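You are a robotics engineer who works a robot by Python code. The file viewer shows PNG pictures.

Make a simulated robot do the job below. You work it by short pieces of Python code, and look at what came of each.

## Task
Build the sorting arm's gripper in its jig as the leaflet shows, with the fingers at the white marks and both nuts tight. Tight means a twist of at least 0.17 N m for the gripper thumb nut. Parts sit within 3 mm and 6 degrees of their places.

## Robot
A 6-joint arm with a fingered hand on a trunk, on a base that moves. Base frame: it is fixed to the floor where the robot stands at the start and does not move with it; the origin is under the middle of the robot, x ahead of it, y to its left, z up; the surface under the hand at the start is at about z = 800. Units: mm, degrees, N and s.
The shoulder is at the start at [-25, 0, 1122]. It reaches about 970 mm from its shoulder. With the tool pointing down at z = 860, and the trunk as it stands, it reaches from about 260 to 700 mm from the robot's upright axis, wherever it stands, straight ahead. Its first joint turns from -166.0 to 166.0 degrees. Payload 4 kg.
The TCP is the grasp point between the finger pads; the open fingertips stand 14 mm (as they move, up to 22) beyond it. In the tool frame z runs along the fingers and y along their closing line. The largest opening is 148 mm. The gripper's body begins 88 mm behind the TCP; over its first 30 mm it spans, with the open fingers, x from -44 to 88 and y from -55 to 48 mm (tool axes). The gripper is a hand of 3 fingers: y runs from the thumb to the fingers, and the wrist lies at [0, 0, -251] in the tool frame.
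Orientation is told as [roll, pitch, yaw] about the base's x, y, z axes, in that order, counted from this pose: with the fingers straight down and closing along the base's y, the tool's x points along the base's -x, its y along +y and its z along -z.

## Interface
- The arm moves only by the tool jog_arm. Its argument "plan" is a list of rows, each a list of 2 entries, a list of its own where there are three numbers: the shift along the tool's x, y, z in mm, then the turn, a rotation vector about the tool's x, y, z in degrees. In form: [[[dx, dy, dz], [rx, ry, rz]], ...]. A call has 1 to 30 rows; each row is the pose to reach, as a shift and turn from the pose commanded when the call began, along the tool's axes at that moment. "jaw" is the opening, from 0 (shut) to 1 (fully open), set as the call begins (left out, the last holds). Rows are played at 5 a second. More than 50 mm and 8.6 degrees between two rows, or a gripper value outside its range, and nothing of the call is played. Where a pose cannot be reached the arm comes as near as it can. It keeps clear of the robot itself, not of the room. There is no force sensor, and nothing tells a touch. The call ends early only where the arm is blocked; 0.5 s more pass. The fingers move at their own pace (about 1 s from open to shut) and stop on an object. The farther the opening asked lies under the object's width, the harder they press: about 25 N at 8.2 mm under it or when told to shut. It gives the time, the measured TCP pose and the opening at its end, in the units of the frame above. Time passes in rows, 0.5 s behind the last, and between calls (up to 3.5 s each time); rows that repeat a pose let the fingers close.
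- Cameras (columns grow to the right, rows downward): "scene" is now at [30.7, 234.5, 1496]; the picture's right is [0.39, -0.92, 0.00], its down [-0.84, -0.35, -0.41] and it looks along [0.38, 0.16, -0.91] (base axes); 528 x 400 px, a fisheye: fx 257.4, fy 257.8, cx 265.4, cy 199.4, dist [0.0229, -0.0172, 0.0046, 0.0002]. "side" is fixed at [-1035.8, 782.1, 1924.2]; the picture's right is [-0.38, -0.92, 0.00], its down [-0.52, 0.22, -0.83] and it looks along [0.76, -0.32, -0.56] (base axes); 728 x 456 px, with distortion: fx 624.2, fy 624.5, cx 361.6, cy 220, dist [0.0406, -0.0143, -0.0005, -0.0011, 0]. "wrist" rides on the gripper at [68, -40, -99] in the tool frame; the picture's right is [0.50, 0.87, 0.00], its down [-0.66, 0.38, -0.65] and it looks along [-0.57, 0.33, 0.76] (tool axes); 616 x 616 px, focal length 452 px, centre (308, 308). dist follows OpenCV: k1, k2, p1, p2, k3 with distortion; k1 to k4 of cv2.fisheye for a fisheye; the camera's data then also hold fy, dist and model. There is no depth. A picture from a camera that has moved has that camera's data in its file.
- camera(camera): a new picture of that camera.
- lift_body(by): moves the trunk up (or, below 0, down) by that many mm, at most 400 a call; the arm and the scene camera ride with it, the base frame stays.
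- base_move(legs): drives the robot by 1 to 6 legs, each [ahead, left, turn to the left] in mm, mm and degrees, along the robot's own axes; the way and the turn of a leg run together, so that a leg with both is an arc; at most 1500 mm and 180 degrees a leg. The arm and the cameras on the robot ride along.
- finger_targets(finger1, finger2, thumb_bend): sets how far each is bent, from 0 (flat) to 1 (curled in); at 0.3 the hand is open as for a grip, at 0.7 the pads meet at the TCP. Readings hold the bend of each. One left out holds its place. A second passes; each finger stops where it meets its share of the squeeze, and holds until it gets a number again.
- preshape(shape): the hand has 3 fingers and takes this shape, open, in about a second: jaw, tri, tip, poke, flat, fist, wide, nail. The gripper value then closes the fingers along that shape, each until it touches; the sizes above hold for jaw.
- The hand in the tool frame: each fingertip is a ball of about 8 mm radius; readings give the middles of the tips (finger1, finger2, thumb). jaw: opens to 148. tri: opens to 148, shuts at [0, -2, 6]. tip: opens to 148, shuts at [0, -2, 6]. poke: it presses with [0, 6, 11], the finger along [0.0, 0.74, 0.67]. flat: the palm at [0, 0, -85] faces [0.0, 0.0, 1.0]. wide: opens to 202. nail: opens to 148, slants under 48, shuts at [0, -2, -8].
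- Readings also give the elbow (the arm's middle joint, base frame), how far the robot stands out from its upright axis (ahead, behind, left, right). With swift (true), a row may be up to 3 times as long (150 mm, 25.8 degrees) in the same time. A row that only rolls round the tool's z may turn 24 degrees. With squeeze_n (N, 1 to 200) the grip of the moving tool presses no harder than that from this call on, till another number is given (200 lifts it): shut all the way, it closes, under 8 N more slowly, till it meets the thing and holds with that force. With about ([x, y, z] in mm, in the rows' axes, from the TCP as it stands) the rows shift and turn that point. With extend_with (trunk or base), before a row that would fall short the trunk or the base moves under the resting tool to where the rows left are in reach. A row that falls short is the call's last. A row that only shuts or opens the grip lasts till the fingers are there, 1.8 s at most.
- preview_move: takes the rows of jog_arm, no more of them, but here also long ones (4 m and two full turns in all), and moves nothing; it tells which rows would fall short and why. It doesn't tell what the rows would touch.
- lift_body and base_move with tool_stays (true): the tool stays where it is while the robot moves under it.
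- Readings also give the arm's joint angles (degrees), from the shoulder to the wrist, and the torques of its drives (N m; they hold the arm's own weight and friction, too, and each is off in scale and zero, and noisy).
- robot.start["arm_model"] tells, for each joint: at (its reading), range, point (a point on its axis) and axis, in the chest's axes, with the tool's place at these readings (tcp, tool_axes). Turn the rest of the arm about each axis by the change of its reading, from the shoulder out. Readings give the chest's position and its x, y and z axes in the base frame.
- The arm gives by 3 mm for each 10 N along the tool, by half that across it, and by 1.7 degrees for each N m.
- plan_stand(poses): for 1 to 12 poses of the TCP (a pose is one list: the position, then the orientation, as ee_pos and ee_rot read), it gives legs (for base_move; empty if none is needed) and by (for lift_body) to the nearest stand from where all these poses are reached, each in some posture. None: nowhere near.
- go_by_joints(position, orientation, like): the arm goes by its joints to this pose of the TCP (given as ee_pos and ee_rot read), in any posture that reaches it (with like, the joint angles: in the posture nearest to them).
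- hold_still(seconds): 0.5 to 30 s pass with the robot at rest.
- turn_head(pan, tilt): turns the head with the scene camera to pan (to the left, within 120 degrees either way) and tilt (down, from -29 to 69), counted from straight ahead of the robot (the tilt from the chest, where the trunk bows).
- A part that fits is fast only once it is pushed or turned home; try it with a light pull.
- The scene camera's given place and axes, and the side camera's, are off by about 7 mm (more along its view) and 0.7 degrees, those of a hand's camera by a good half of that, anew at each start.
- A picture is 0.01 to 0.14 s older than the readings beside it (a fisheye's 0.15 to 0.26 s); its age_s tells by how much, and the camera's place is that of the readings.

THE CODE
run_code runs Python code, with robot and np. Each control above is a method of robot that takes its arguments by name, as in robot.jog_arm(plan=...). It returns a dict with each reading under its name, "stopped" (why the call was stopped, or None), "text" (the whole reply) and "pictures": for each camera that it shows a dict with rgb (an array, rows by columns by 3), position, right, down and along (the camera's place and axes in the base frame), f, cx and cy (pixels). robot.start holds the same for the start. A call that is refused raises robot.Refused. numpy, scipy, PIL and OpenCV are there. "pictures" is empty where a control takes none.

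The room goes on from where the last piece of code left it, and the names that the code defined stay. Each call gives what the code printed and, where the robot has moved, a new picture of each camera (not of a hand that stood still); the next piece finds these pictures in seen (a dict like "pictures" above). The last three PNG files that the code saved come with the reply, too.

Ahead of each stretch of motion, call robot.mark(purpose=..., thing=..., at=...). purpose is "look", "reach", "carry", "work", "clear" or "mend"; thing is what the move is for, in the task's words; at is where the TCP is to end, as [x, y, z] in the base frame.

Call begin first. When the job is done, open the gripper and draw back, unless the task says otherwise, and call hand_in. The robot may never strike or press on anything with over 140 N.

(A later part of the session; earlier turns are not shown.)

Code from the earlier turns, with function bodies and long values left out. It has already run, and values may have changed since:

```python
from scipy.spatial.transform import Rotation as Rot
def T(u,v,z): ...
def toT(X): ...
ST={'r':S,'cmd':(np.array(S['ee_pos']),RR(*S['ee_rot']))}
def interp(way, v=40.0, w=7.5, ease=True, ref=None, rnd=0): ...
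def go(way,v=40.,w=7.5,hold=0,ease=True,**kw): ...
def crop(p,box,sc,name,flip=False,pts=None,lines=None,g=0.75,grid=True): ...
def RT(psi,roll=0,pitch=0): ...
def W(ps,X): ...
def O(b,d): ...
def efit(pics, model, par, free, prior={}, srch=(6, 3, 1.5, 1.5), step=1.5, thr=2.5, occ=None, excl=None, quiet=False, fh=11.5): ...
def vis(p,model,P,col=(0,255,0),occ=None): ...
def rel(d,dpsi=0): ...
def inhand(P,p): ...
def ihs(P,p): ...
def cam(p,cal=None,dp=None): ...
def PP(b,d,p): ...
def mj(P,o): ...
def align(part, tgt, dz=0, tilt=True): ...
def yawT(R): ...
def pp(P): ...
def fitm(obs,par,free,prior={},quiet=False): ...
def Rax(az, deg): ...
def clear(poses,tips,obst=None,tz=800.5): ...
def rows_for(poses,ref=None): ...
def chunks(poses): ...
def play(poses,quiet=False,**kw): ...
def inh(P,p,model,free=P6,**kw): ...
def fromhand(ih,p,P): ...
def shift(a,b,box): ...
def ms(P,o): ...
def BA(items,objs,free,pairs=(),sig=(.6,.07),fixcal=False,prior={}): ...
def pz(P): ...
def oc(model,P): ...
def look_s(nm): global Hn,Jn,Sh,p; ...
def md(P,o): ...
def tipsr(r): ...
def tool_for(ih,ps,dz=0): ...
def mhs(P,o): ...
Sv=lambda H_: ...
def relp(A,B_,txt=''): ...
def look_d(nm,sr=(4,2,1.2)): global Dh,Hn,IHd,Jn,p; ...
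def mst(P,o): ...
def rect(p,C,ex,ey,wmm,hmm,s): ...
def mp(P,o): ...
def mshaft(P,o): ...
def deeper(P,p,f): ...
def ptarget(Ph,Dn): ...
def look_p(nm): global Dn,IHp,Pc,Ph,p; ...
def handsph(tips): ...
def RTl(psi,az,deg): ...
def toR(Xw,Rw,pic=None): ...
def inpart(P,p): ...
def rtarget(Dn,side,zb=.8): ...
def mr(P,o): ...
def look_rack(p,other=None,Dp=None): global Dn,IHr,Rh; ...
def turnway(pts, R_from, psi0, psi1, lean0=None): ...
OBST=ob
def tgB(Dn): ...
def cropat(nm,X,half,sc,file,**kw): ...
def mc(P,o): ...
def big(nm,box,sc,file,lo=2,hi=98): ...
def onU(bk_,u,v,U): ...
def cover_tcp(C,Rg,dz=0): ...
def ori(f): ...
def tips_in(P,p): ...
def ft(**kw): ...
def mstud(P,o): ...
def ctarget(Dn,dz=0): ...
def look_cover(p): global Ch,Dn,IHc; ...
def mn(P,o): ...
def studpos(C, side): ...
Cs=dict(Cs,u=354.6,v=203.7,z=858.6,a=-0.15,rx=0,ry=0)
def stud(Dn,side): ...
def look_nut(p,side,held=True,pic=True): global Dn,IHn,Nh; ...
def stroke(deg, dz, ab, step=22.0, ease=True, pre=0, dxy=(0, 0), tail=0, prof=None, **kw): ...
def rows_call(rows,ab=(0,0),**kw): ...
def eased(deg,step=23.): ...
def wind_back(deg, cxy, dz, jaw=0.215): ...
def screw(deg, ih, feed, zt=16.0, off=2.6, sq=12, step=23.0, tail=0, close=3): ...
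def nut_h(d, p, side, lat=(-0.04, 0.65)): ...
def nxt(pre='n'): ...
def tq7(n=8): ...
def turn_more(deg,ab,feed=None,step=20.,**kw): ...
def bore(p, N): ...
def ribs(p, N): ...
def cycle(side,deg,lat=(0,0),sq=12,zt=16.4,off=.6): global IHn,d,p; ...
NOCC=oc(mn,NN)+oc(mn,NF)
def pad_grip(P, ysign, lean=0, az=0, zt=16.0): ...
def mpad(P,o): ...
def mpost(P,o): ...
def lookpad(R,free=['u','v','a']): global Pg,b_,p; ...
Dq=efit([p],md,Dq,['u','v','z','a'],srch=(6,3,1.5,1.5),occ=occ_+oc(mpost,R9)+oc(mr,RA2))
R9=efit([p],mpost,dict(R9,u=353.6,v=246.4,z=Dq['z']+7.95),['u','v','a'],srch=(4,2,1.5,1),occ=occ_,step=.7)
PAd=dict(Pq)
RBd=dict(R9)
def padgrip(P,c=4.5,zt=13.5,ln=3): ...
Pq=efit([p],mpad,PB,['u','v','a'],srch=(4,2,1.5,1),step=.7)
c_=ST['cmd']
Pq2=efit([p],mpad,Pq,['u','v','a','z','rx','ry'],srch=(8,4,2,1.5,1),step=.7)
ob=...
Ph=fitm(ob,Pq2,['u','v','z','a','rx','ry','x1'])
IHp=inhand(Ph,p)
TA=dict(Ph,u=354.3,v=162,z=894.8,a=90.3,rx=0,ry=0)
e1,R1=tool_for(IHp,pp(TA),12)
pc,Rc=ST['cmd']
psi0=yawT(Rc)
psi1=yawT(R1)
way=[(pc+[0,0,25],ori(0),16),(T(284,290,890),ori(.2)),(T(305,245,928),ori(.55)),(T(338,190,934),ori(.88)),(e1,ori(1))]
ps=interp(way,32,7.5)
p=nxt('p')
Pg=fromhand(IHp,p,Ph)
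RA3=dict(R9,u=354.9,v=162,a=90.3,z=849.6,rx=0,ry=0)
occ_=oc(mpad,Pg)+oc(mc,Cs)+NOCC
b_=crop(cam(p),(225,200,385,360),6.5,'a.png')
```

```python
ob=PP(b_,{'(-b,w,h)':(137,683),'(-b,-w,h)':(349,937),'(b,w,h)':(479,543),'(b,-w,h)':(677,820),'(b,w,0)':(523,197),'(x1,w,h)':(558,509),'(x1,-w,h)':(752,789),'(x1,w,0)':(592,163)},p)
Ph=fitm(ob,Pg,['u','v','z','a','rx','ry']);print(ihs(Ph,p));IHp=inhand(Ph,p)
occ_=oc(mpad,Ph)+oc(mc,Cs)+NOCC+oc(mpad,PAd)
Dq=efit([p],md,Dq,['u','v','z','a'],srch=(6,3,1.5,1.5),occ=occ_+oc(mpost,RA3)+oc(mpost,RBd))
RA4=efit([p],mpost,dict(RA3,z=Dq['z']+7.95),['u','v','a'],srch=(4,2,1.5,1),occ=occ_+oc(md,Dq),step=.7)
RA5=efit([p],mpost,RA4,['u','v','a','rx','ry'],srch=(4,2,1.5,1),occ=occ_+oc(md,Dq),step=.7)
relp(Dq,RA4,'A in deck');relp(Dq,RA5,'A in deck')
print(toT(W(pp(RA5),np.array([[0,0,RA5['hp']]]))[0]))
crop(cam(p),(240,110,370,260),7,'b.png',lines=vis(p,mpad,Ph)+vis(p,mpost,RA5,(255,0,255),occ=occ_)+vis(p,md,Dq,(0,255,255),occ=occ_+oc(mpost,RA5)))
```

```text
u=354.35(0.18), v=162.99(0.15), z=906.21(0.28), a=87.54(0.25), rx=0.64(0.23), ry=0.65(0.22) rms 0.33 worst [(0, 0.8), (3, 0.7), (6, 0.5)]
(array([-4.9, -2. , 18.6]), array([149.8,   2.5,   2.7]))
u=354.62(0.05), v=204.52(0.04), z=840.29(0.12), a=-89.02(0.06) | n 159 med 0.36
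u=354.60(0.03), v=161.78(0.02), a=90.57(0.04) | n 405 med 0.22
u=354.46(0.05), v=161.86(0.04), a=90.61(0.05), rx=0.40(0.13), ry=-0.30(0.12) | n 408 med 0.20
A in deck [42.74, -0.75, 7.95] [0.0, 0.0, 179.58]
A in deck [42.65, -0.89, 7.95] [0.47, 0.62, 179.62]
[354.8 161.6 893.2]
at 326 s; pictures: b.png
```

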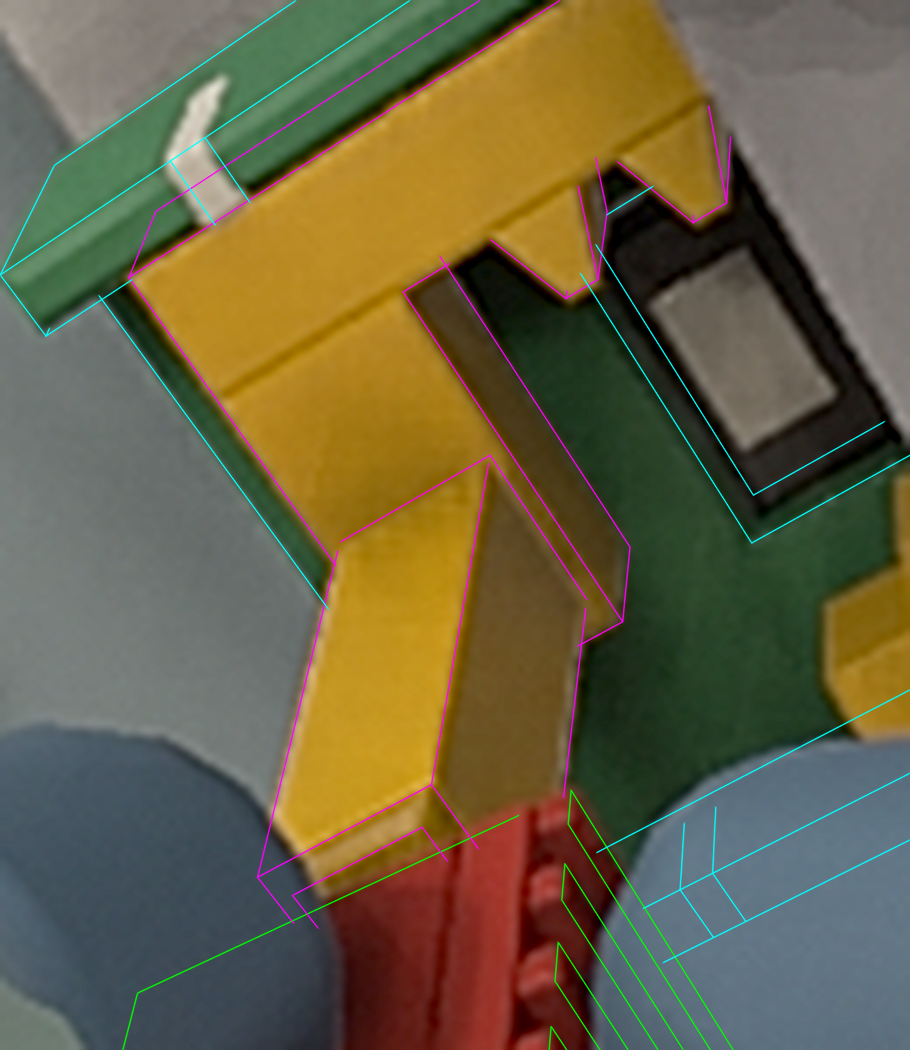

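```python
RA6=efit([p],mpost,RA5,['u','v','a','z'],srch=(2,1.5,1),occ=occ_+oc(md,Dq),step=.7)
TA=dict(Ph,u=354.4,v=161.9,z=894.2,a=90.5,rx=0,ry=0)
go([align(Ph,TA,3.3)],v=5)
p=nxt('p');Pg=fromhand(IHp,p,Ph);print({k:round(float(Pg[k]),2) for k in 'u v z a rx ry'.split()})
occ_=oc(mpad,Pg)+oc(mc,Cs)+NOCC+oc(mpad,PAd)
RA7=efit([p],mpost,dict(RA5,z=849.2,rx=0,ry=0),['u','v','a'],srch=(4,2,1.5,1),occ=occ_+oc(md,Dq),step=.7)
RA8=efit([p],mpost,RA7,['u','v','a','z'],srch=(2,1.5,1),occ=occ_+oc(md,Dq),step=.7)
b_=crop(cam(p),(225,200,385,360),6.5,'a.png')
crop(cam(p),(230,130,400,350),4.7,'b.png',lines=vis(p,mpad,Pg)+vis(p,mpost,RA7,(255,0,255),occ=occ_))
```

```text
u=354.39(0.03), v=161.92(0.03), a=90.63(0.04), z=848.60(0.12) | n 408 med 0.20
move T [-0.49, -1.31, -8.64] turn [0.64, -0.65, 2.96]
t 326.8 pos [252.2, 298.8, 915.6] T [353.1 167.9 915.6] rot [-2.6, -2.9, -35.1] gap 20.3 stopped None
  q [21.1, 19.1, 0.0, 122.0, -2.3, 30.9, -50.0] tau [0.0, -15.12, 0.25, -2.53, 0.02, 0.18, 0.06] base [-141.4, 303.6, 23.8] chest [-193.3, 281.5, 1125.3]
  tips [[12.5, 7.1, 5.2], [-14.6, 7.5, 5.1], [-0.1, -15.3, 4.4]] bend [0.67, 0.66, 0.65]
{'u': 353.03, 'v': 161.52, 'z': 897.16, 'a': 90.3, 'rx': -0.27, 'ry': 0.35}
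u=354.56(0.03), v=162.23(0.02), a=90.52(0.04) | n 365 med 0.19
u=354.65(0.04), v=162.17(0.03), a=90.52(0.04), z=848.88(0.11) | n 364 med 0.19
at 327 s; pictures: scene, wrist, side, a.png, b.png
```

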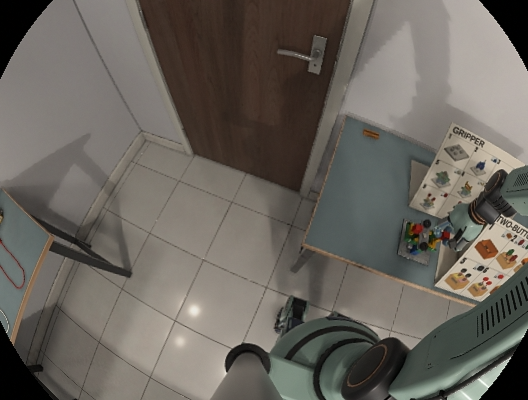

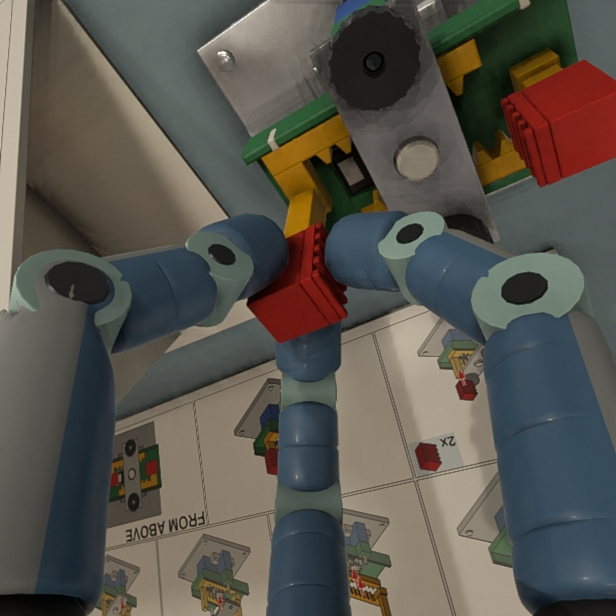

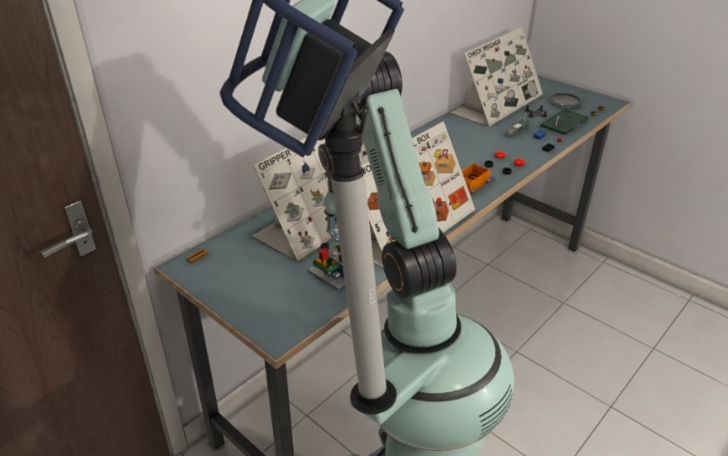

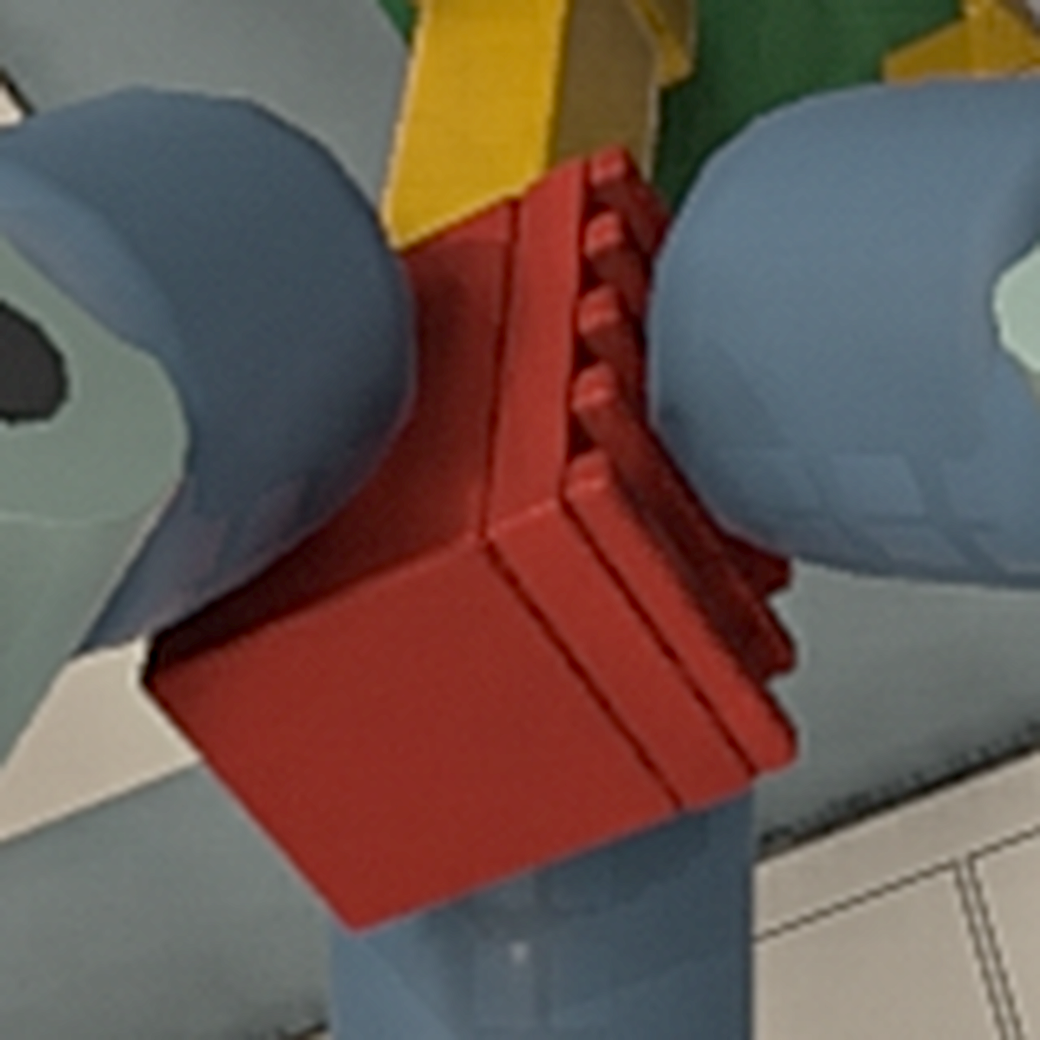

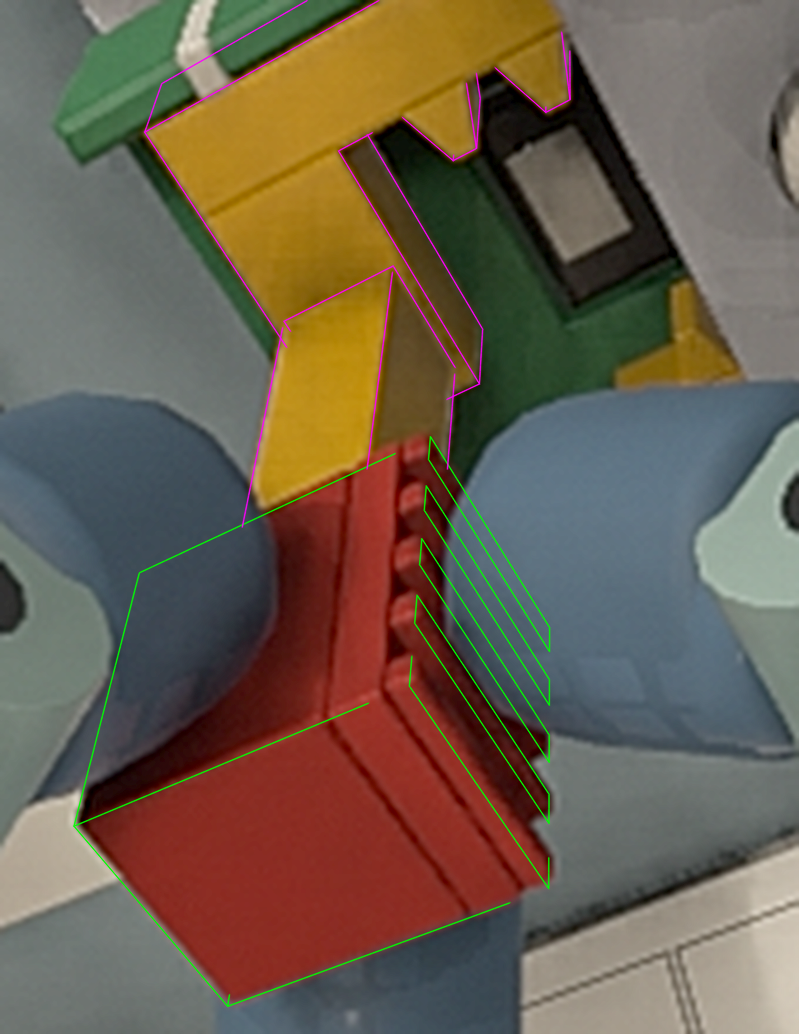

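```python
ob=PP(b_,{'(-b,w,h)':(141,682),'(-b,-w,h)':(355,934),'(b,w,h)':(484,537),'(b,-w,h)':(683,810),'(b,w,0)':(518,197),'(x1,w,h)':(562,499),'(x1,-w,h)':(757,777),'(x1,w,0)':(586,160)},p)
Ph=fitm(ob,Pg,['u','v','z','a','rx','ry']);print(ihs(Ph,p));IHp=inhand(Ph,p)
relp(RA8,Ph,'pad in rack');print(tips_in(Ph,p))
```

```text
u=353.19(0.16), v=161.16(0.13), z=896.74(0.23), a=90.62(0.22), rx=-0.24(0.20), ry=1.46(0.19) rms 0.29 worst [(3, 0.6), (0, 0.6), (7, 0.5)]
(array([-5.3, -2. , 19.1]), array([150.2,   1.6,   2.1]))
pad in rack [-1.0, 1.47, 47.86] [-0.24, 1.46, 0.1]
[[ 20.5   0.7  13. ]
 [ -2.7 -13.1  13.9]
 [ -1.5  13.8  15. ]]
at 327 s; pictures: none, as the robot has not moved
```

```python
TA=dict(Ph,u=354.45,v=162.05,z=893.9,a=90.5,rx=0,ry=0.3)
go([align(Ph,TA,1.2)],v=3)
def lookA(R):
    global p,Pg,b_,occ_
    p=nxt('p');Pg=fromhand(IHp,p,Ph);print({k:round(float(Pg[k]),2) for k in 'u v z a rx ry'.split()})
    occ_=oc(mpad,Pg)+oc(mc,Cs)+NOCC+oc(mpad,PAd)
    R=efit([p],mpost,R,['u','v','a','z'],srch=(4,2,1.5,1),occ=occ_+oc(md,Dq),step=.7)
    relp(R,Pg,'pad in rack')
    b_=crop(cam(p),(225,200,385,360),6.5,'a.png')
    crop(cam(p),(230,130,400,350),4.7,'b.png',lines=vis(p,mpad,Pg)+vis(p,mpost,R,(255,0,255),occ=occ_))
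    return R
RA9=lookA(RA8)
```

```text
move T [1.36, 0.52, -1.5] turn [1.16, 0.25, -0.12]
t 327.5 pos [252.2, 299.3, 914.2] T [353.3 168.4 914.2] rot [-2.4, -1.7, -35.2] gap 21.4 stopped None
  q [21.6, 19.7, 0.0, 121.0, -0.4, 32.1, -52.2] tau [0.57, -15.32, 0.21, -2.35, 0.09, 0.16, -0.04] base [-141.4, 303.6, 23.8] chest [-193.3, 281.5, 1125.4]
  tips [[11.7, 6.9, 4.5], [-14.6, 7.5, 5.1], [-0.1, -15.3, 4.4]] bend [0.68, 0.66, 0.64]
{'u': 354.02, 'v': 161.8, 'z': 896.01, 'a': 90.59, 'rx': 0.22, 'ry': 0.28}
u=354.15(0.04), v=161.89(0.02), a=90.44(0.04), z=849.50(0.11) | n 359 med 0.20
pad in rack [-0.1, 0.13, 46.51] [0.22, 0.28, 0.15]
at 327 s; pictures: scene, wrist, side, a.png, b.png
```

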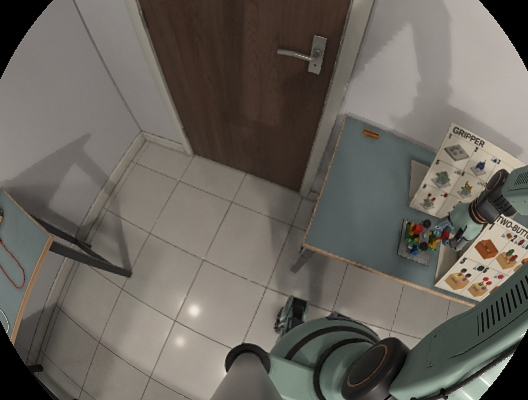

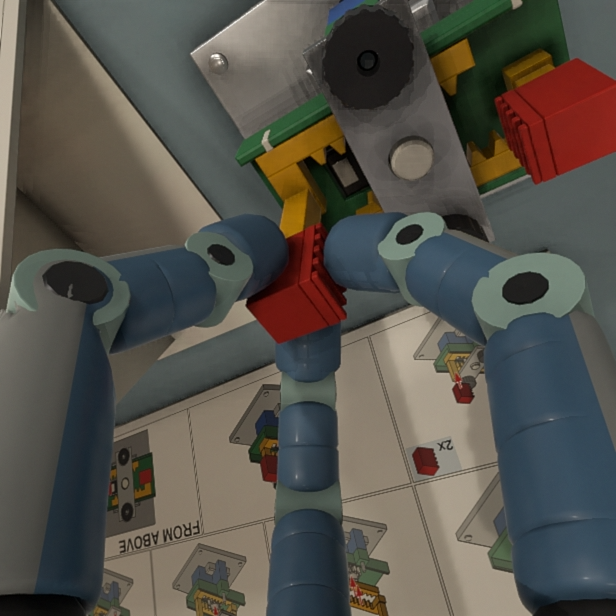

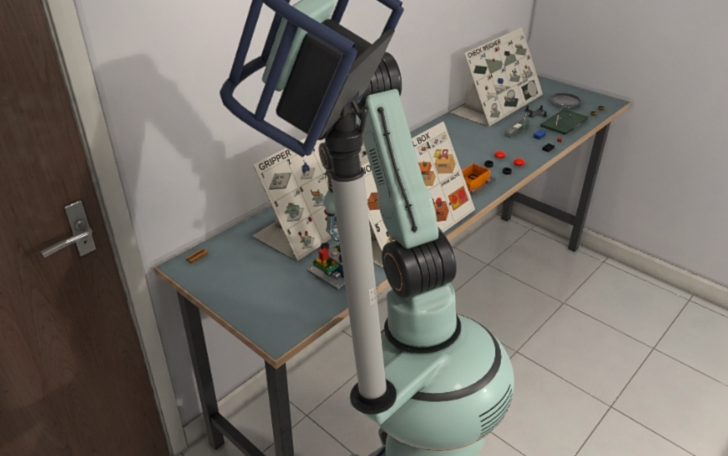

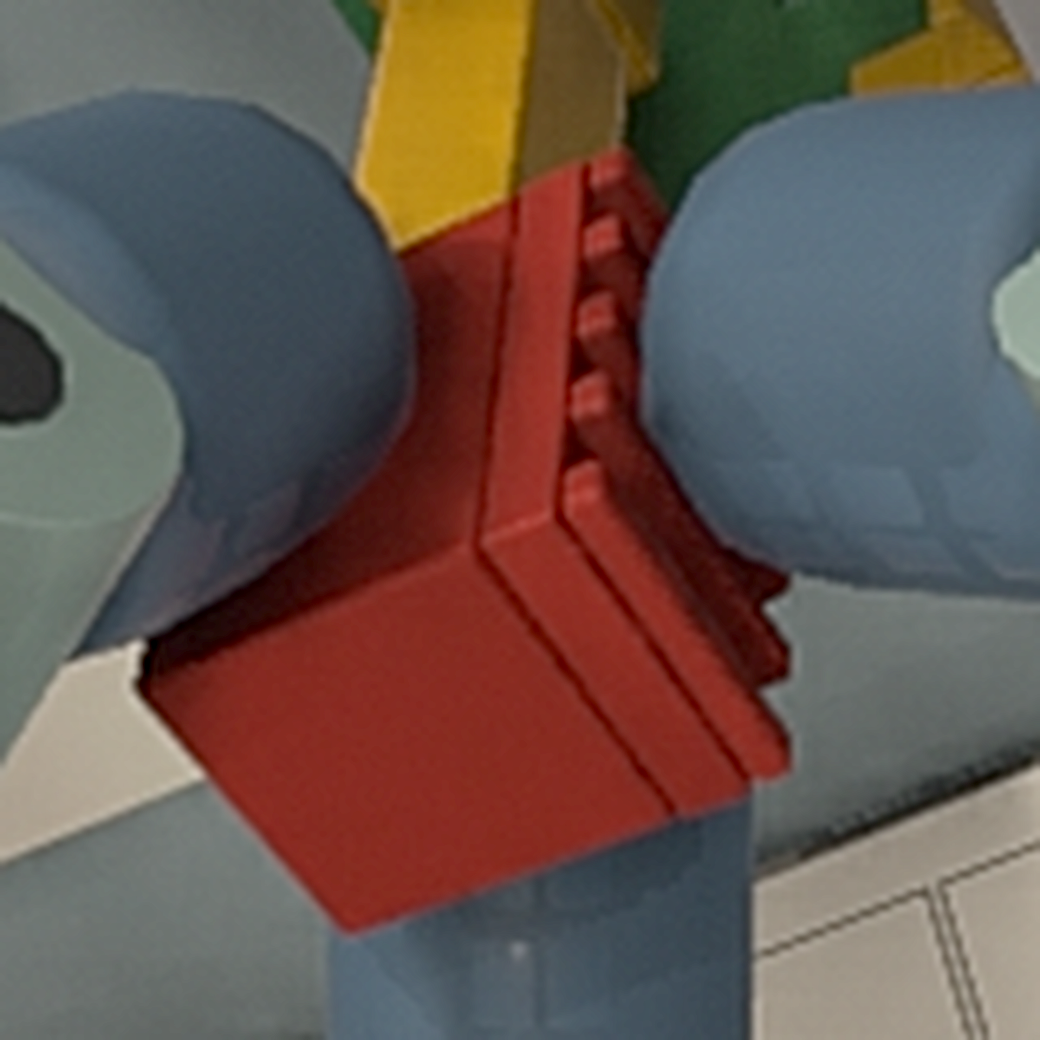

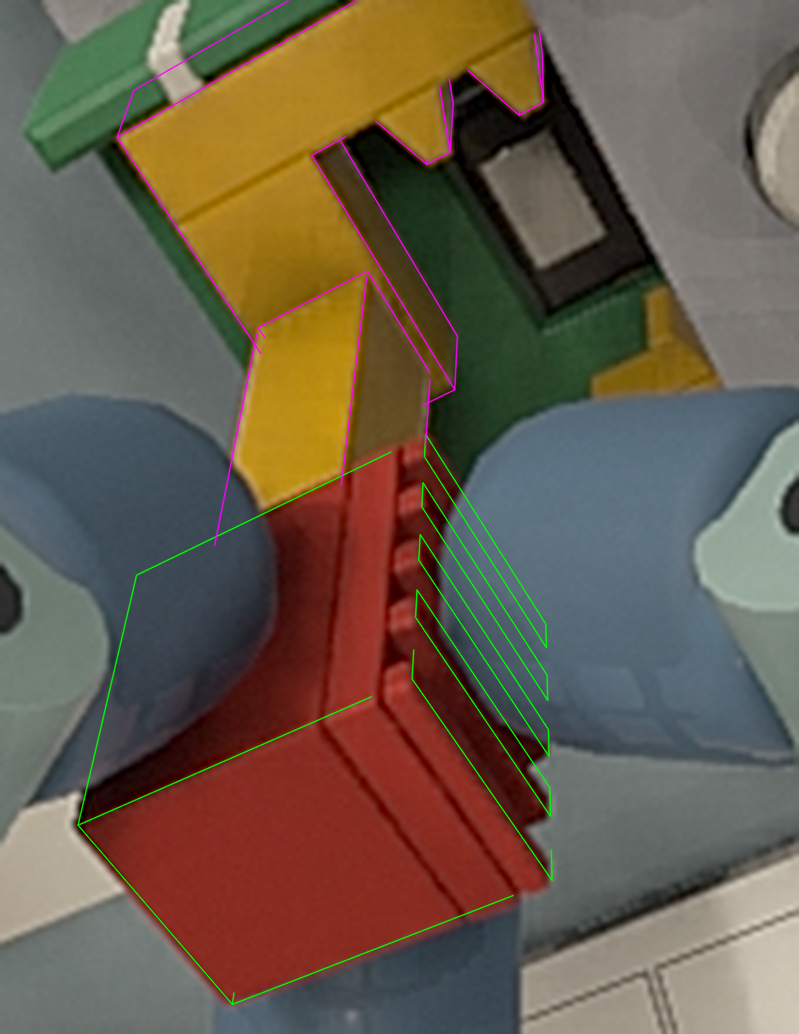

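```python
robot.mark(purpose='work',thing='gripper pad',at=[float(x) for x in T(353.3,168.4,889)])
go([rel((0,0,-12))],v=2.5,ease=False)
RA9=lookA(RA9)
print(toT(ST['cmd'][0]),toT(p['ee'][0]))
```

```text
t 329.0 pos [251.9, 298.9, 902.6] T [352.9 168.1 902.6] rot [-2.4, -1.7, -35.2] gap 21.1 stopped None
  q [21.5, 21.2, 0.0, 121.3, -0.4, 30.4, -52.2] tau [0.37, -14.59, 0.34, -2.44, 0.04, 0.25, 0.01] base [-141.4, 303.6, 23.8] chest [-193.4, 281.6, 1125.3]
  tips [[11.3, 5.5, 3.8], [-13.9, 7.7, 4.0], [-0.1, -15.3, 4.4]] bend [0.68, 0.66, 0.65]
{'u': 353.67, 'v': 161.45, 'z': 883.54, 'a': 90.65, 'rx': 0.24, 'ry': 0.3}
u=354.25(0.04), v=161.73(0.03), a=90.82(0.04), z=848.89(0.09) | n 281 med 0.18
pad in rack [-0.26, 0.59, 34.65] [0.24, 0.3, -0.17]
[354.6 167.4 903.3] [353.1 168.  902.3]
at 329 s; pictures: scene, wrist, side, a.png, b.png
```

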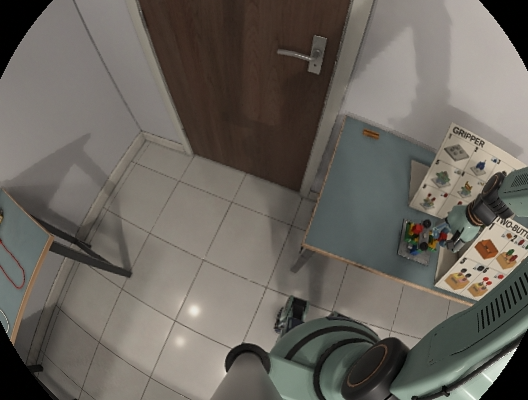

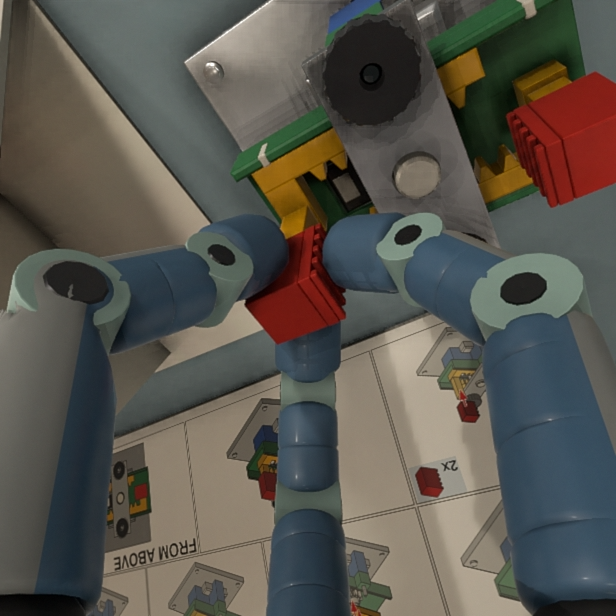

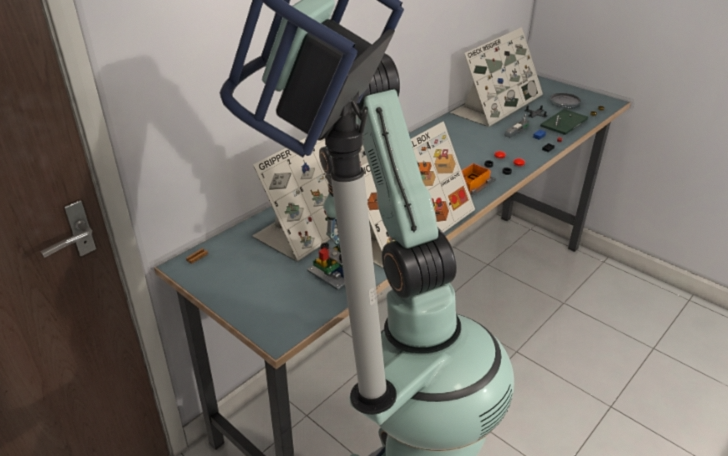

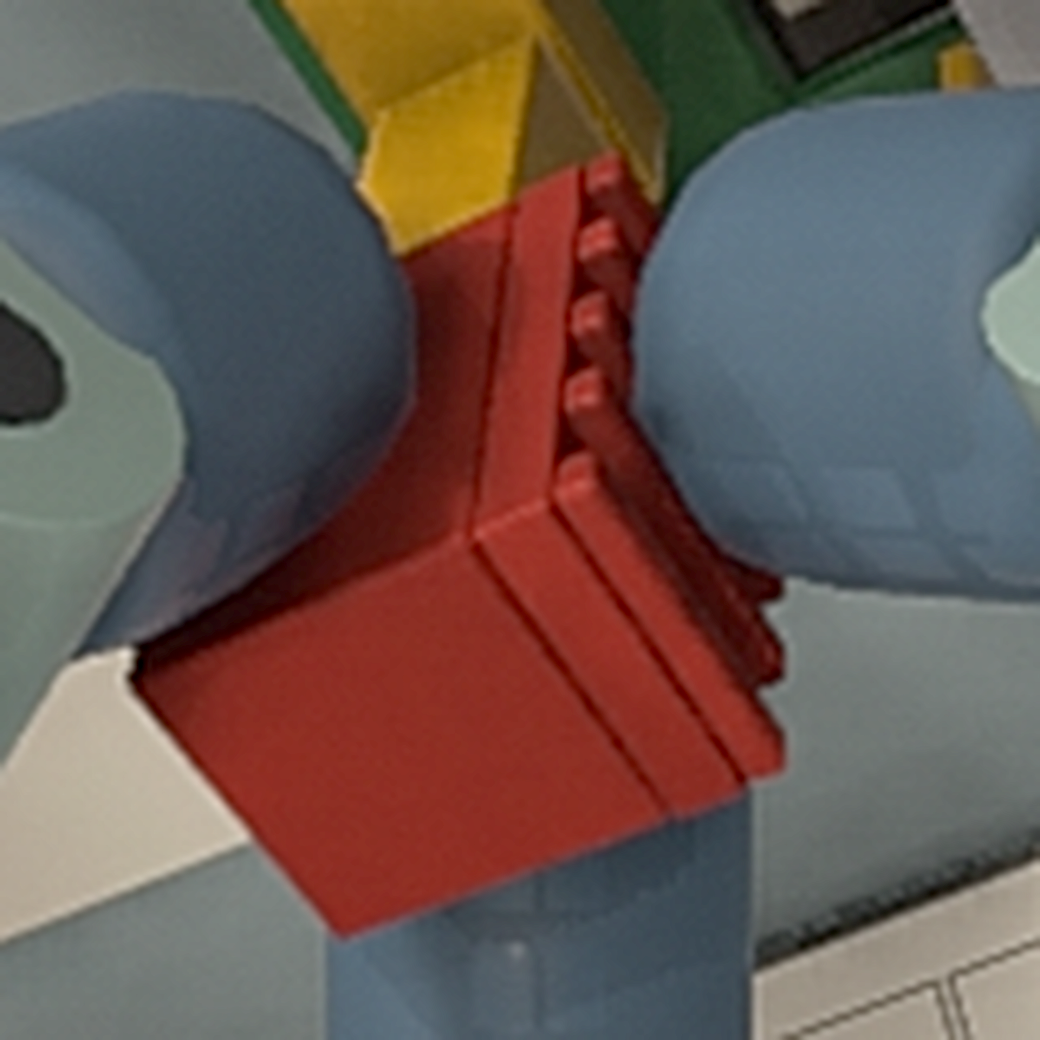

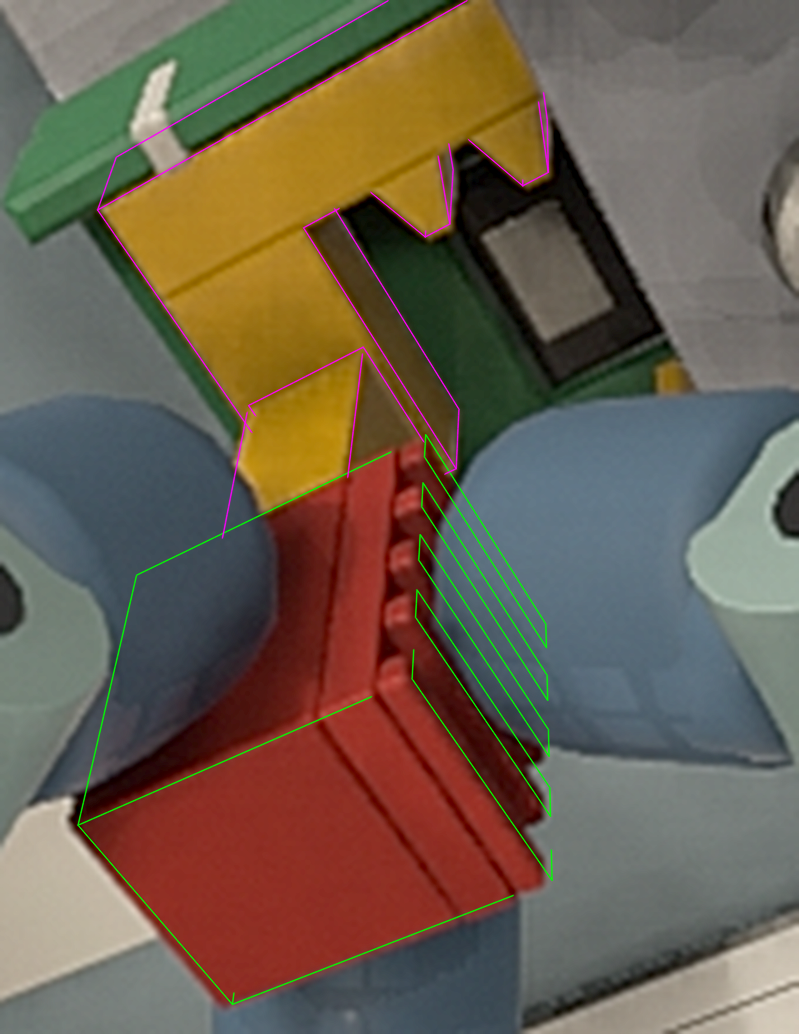

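```python
pa,Ra_=rel((.4,.6,-11));pb,_=rel((.4,.8,-18))
go([(pa,Ra_,3.),(pb,Ra_,1.8)],ease=False,jaw=0,squeeze_n=22)
RA9=lookA(RA9)
print(toT(ST['cmd'][0]),toT(p['ee'][0]))
Dt=efit([p],md,Dq,['u','v','z','a','rx','ry'],srch=(6,3,1.5,1.5),occ=occ_+oc(mpost,RA9)+oc(mpost,RBd))
```

```text
t 331.1 pos [253.6, 298.7, 886.8] T [354.3 167.3 886.8] rot [-2.5, -1.9, -35.1] gap 21.8 stopped None
  q [21.3, 23.3, 0.0, 121.4, -0.6, 28.1, -51.8] tau [-0.17, -12.36, 0.37, -0.8, 0.07, 0.12, 0.07] base [-141.4, 303.6, 23.8] chest [-193.8, 281.5, 1125.4]
  tips [[11.0, 6.4, 4.3], [-13.9, 7.7, 4.0], [-0.2, -15.2, 4.0]] bend [0.69, 0.67, 0.65]
{'u': 354.72, 'v': 161.04, 'z': 868.49, 'a': 90.64, 'rx': 0.17, 'ry': 0.44}
u=354.02(0.05), v=161.34(0.03), a=89.91(0.04), z=848.84(0.10) | n 210 med 0.22
pad in rack [-0.3, -0.7, 19.65] [0.16, 0.44, 0.73]
[355.  168.2 885.3] [354.2 167.6 887.3]
u=354.62(0.04), v=203.75(0.04), z=840.81(0.12), a=-89.76(0.05), rx=-0.48(0.12), ry=0.15(0.16) | n 189 med 0.20
at 331 s; pictures: scene, wrist, side, a.png, b.png
```

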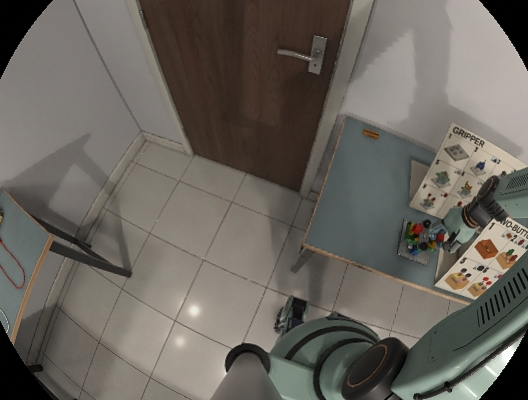

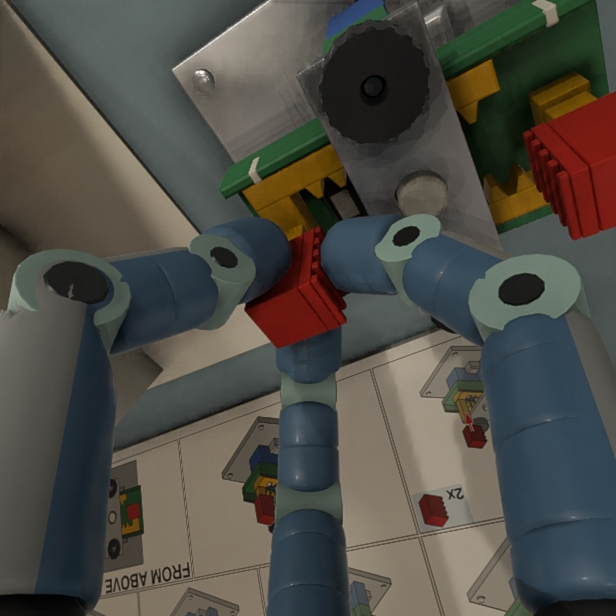

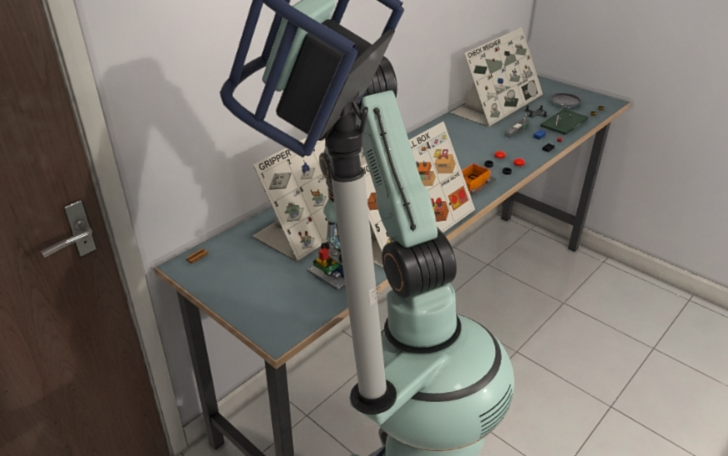

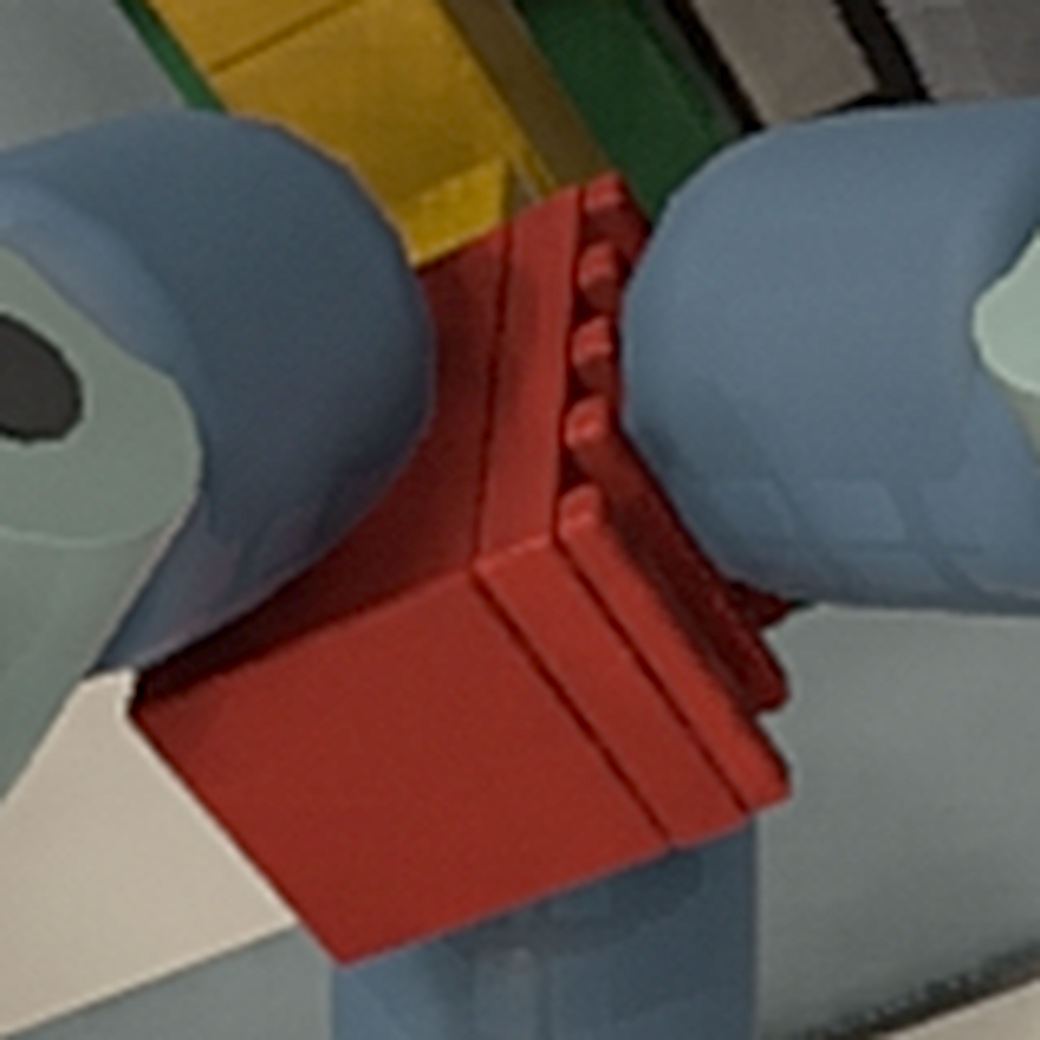

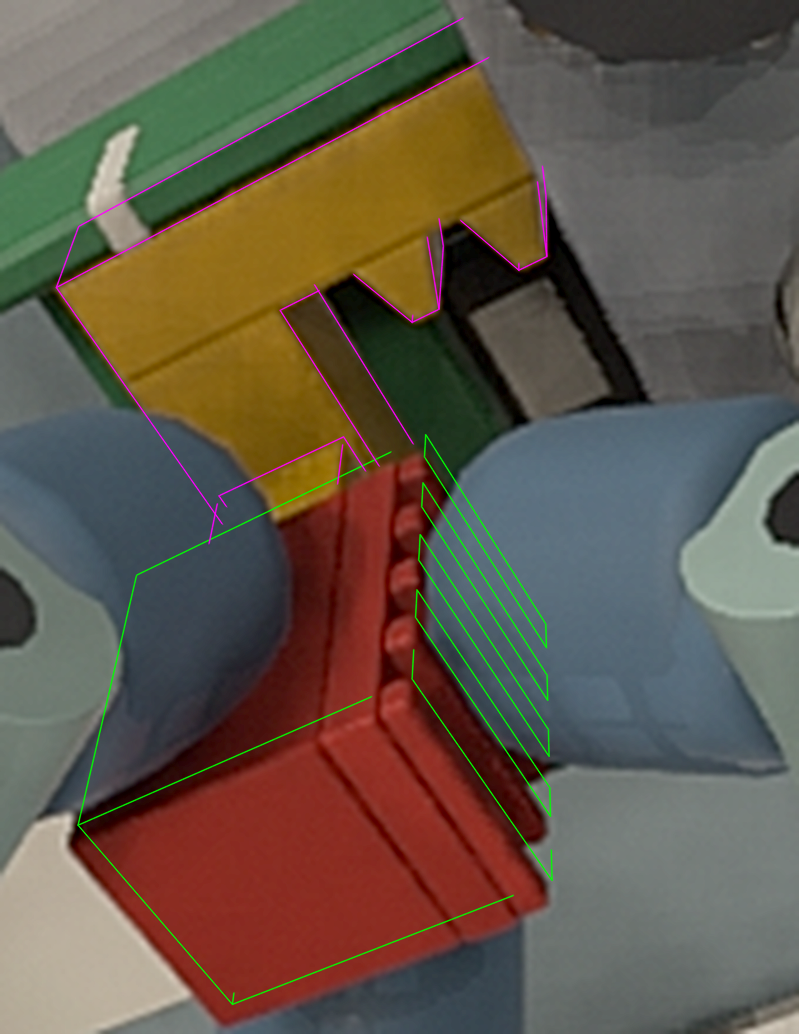

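```python
ob=PP(b_,{'(-b,w,h)':(127,713),'(-b,-w,h)':(343,969),'(b,w,h)':(474,568),'(b,-w,h)':(676,852),'(b,w,0)':(513,222),'(x1,w,h)':(556,533),'(x1,-w,h)':(753,817),'(x1,w,0)':(584,187)},p)
Ph=fitm(ob,Pg,['u','v','z','a','rx','ry']);IHp=inhand(Ph,p);relp(RA9,Ph,'pad in rack')
go([rel((0,.2,-3.3))],v=1.7,ease=False)
RA9=lookA(RA9)
print(toT(ST['cmd'][0]),toT(p['ee'][0]))
Dt=efit([p],md,Dt,['u','v','z','a','rx','ry'],srch=(6,3,1.5,1.5),occ=occ_+oc(mpost,RA9)+oc(mpost,RBd))
```

```text
u=354.56(0.22), v=161.05(0.17), z=870.99(0.33), a=90.29(0.29), rx=-0.27(0.27), ry=0.33(0.26) rms 0.40 worst [(3, 1.2), (0, 0.7), (6, 0.4)]
pad in rack [-0.28, -0.53, 22.15] [-0.27, 0.33, 0.38]
t 332.0 pos [254.0, 299.6, 887.2] T [355.1 167.9 887.2] rot [-2.7, -2.0, -35.1] gap 23.0 stopped None
  q [21.2, 23.5, 0.0, 121.2, -0.9, 28.1, -51.4] tau [-1.36, -10.09, 0.16, -0.34, 0.37, -0.14, 0.02] base [-141.4, 303.6, 23.8] chest [-193.2, 281.6, 1125.9]
  tips [[11.0, 6.4, 4.3], [-13.8, 6.7, 3.2], [-0.2, -15.6, 2.6]] bend [0.69, 0.67, 0.64]
{'u': 355.3, 'v': 161.5, 'z': 871.09, 'a': 90.29, 'rx': -0.18, 'ry': 0.44}
u=354.37(0.04), v=161.65(0.03), a=90.12(0.04), z=849.71(0.10) | n 221 med 0.20
pad in rack [-0.15, -0.92, 21.38] [-0.18, 0.44, 0.17]
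[355.  168.4 882. ] [354.9 168.1 887.3]
u=354.28(0.05), v=204.10(0.04), z=840.74(0.13), a=-89.58(0.05), rx=-4.14(0.13), ry=0.57(0.15) | n 156 med 0.16
at 332 s; pictures: scene, wrist, side, a.png, b.png
```

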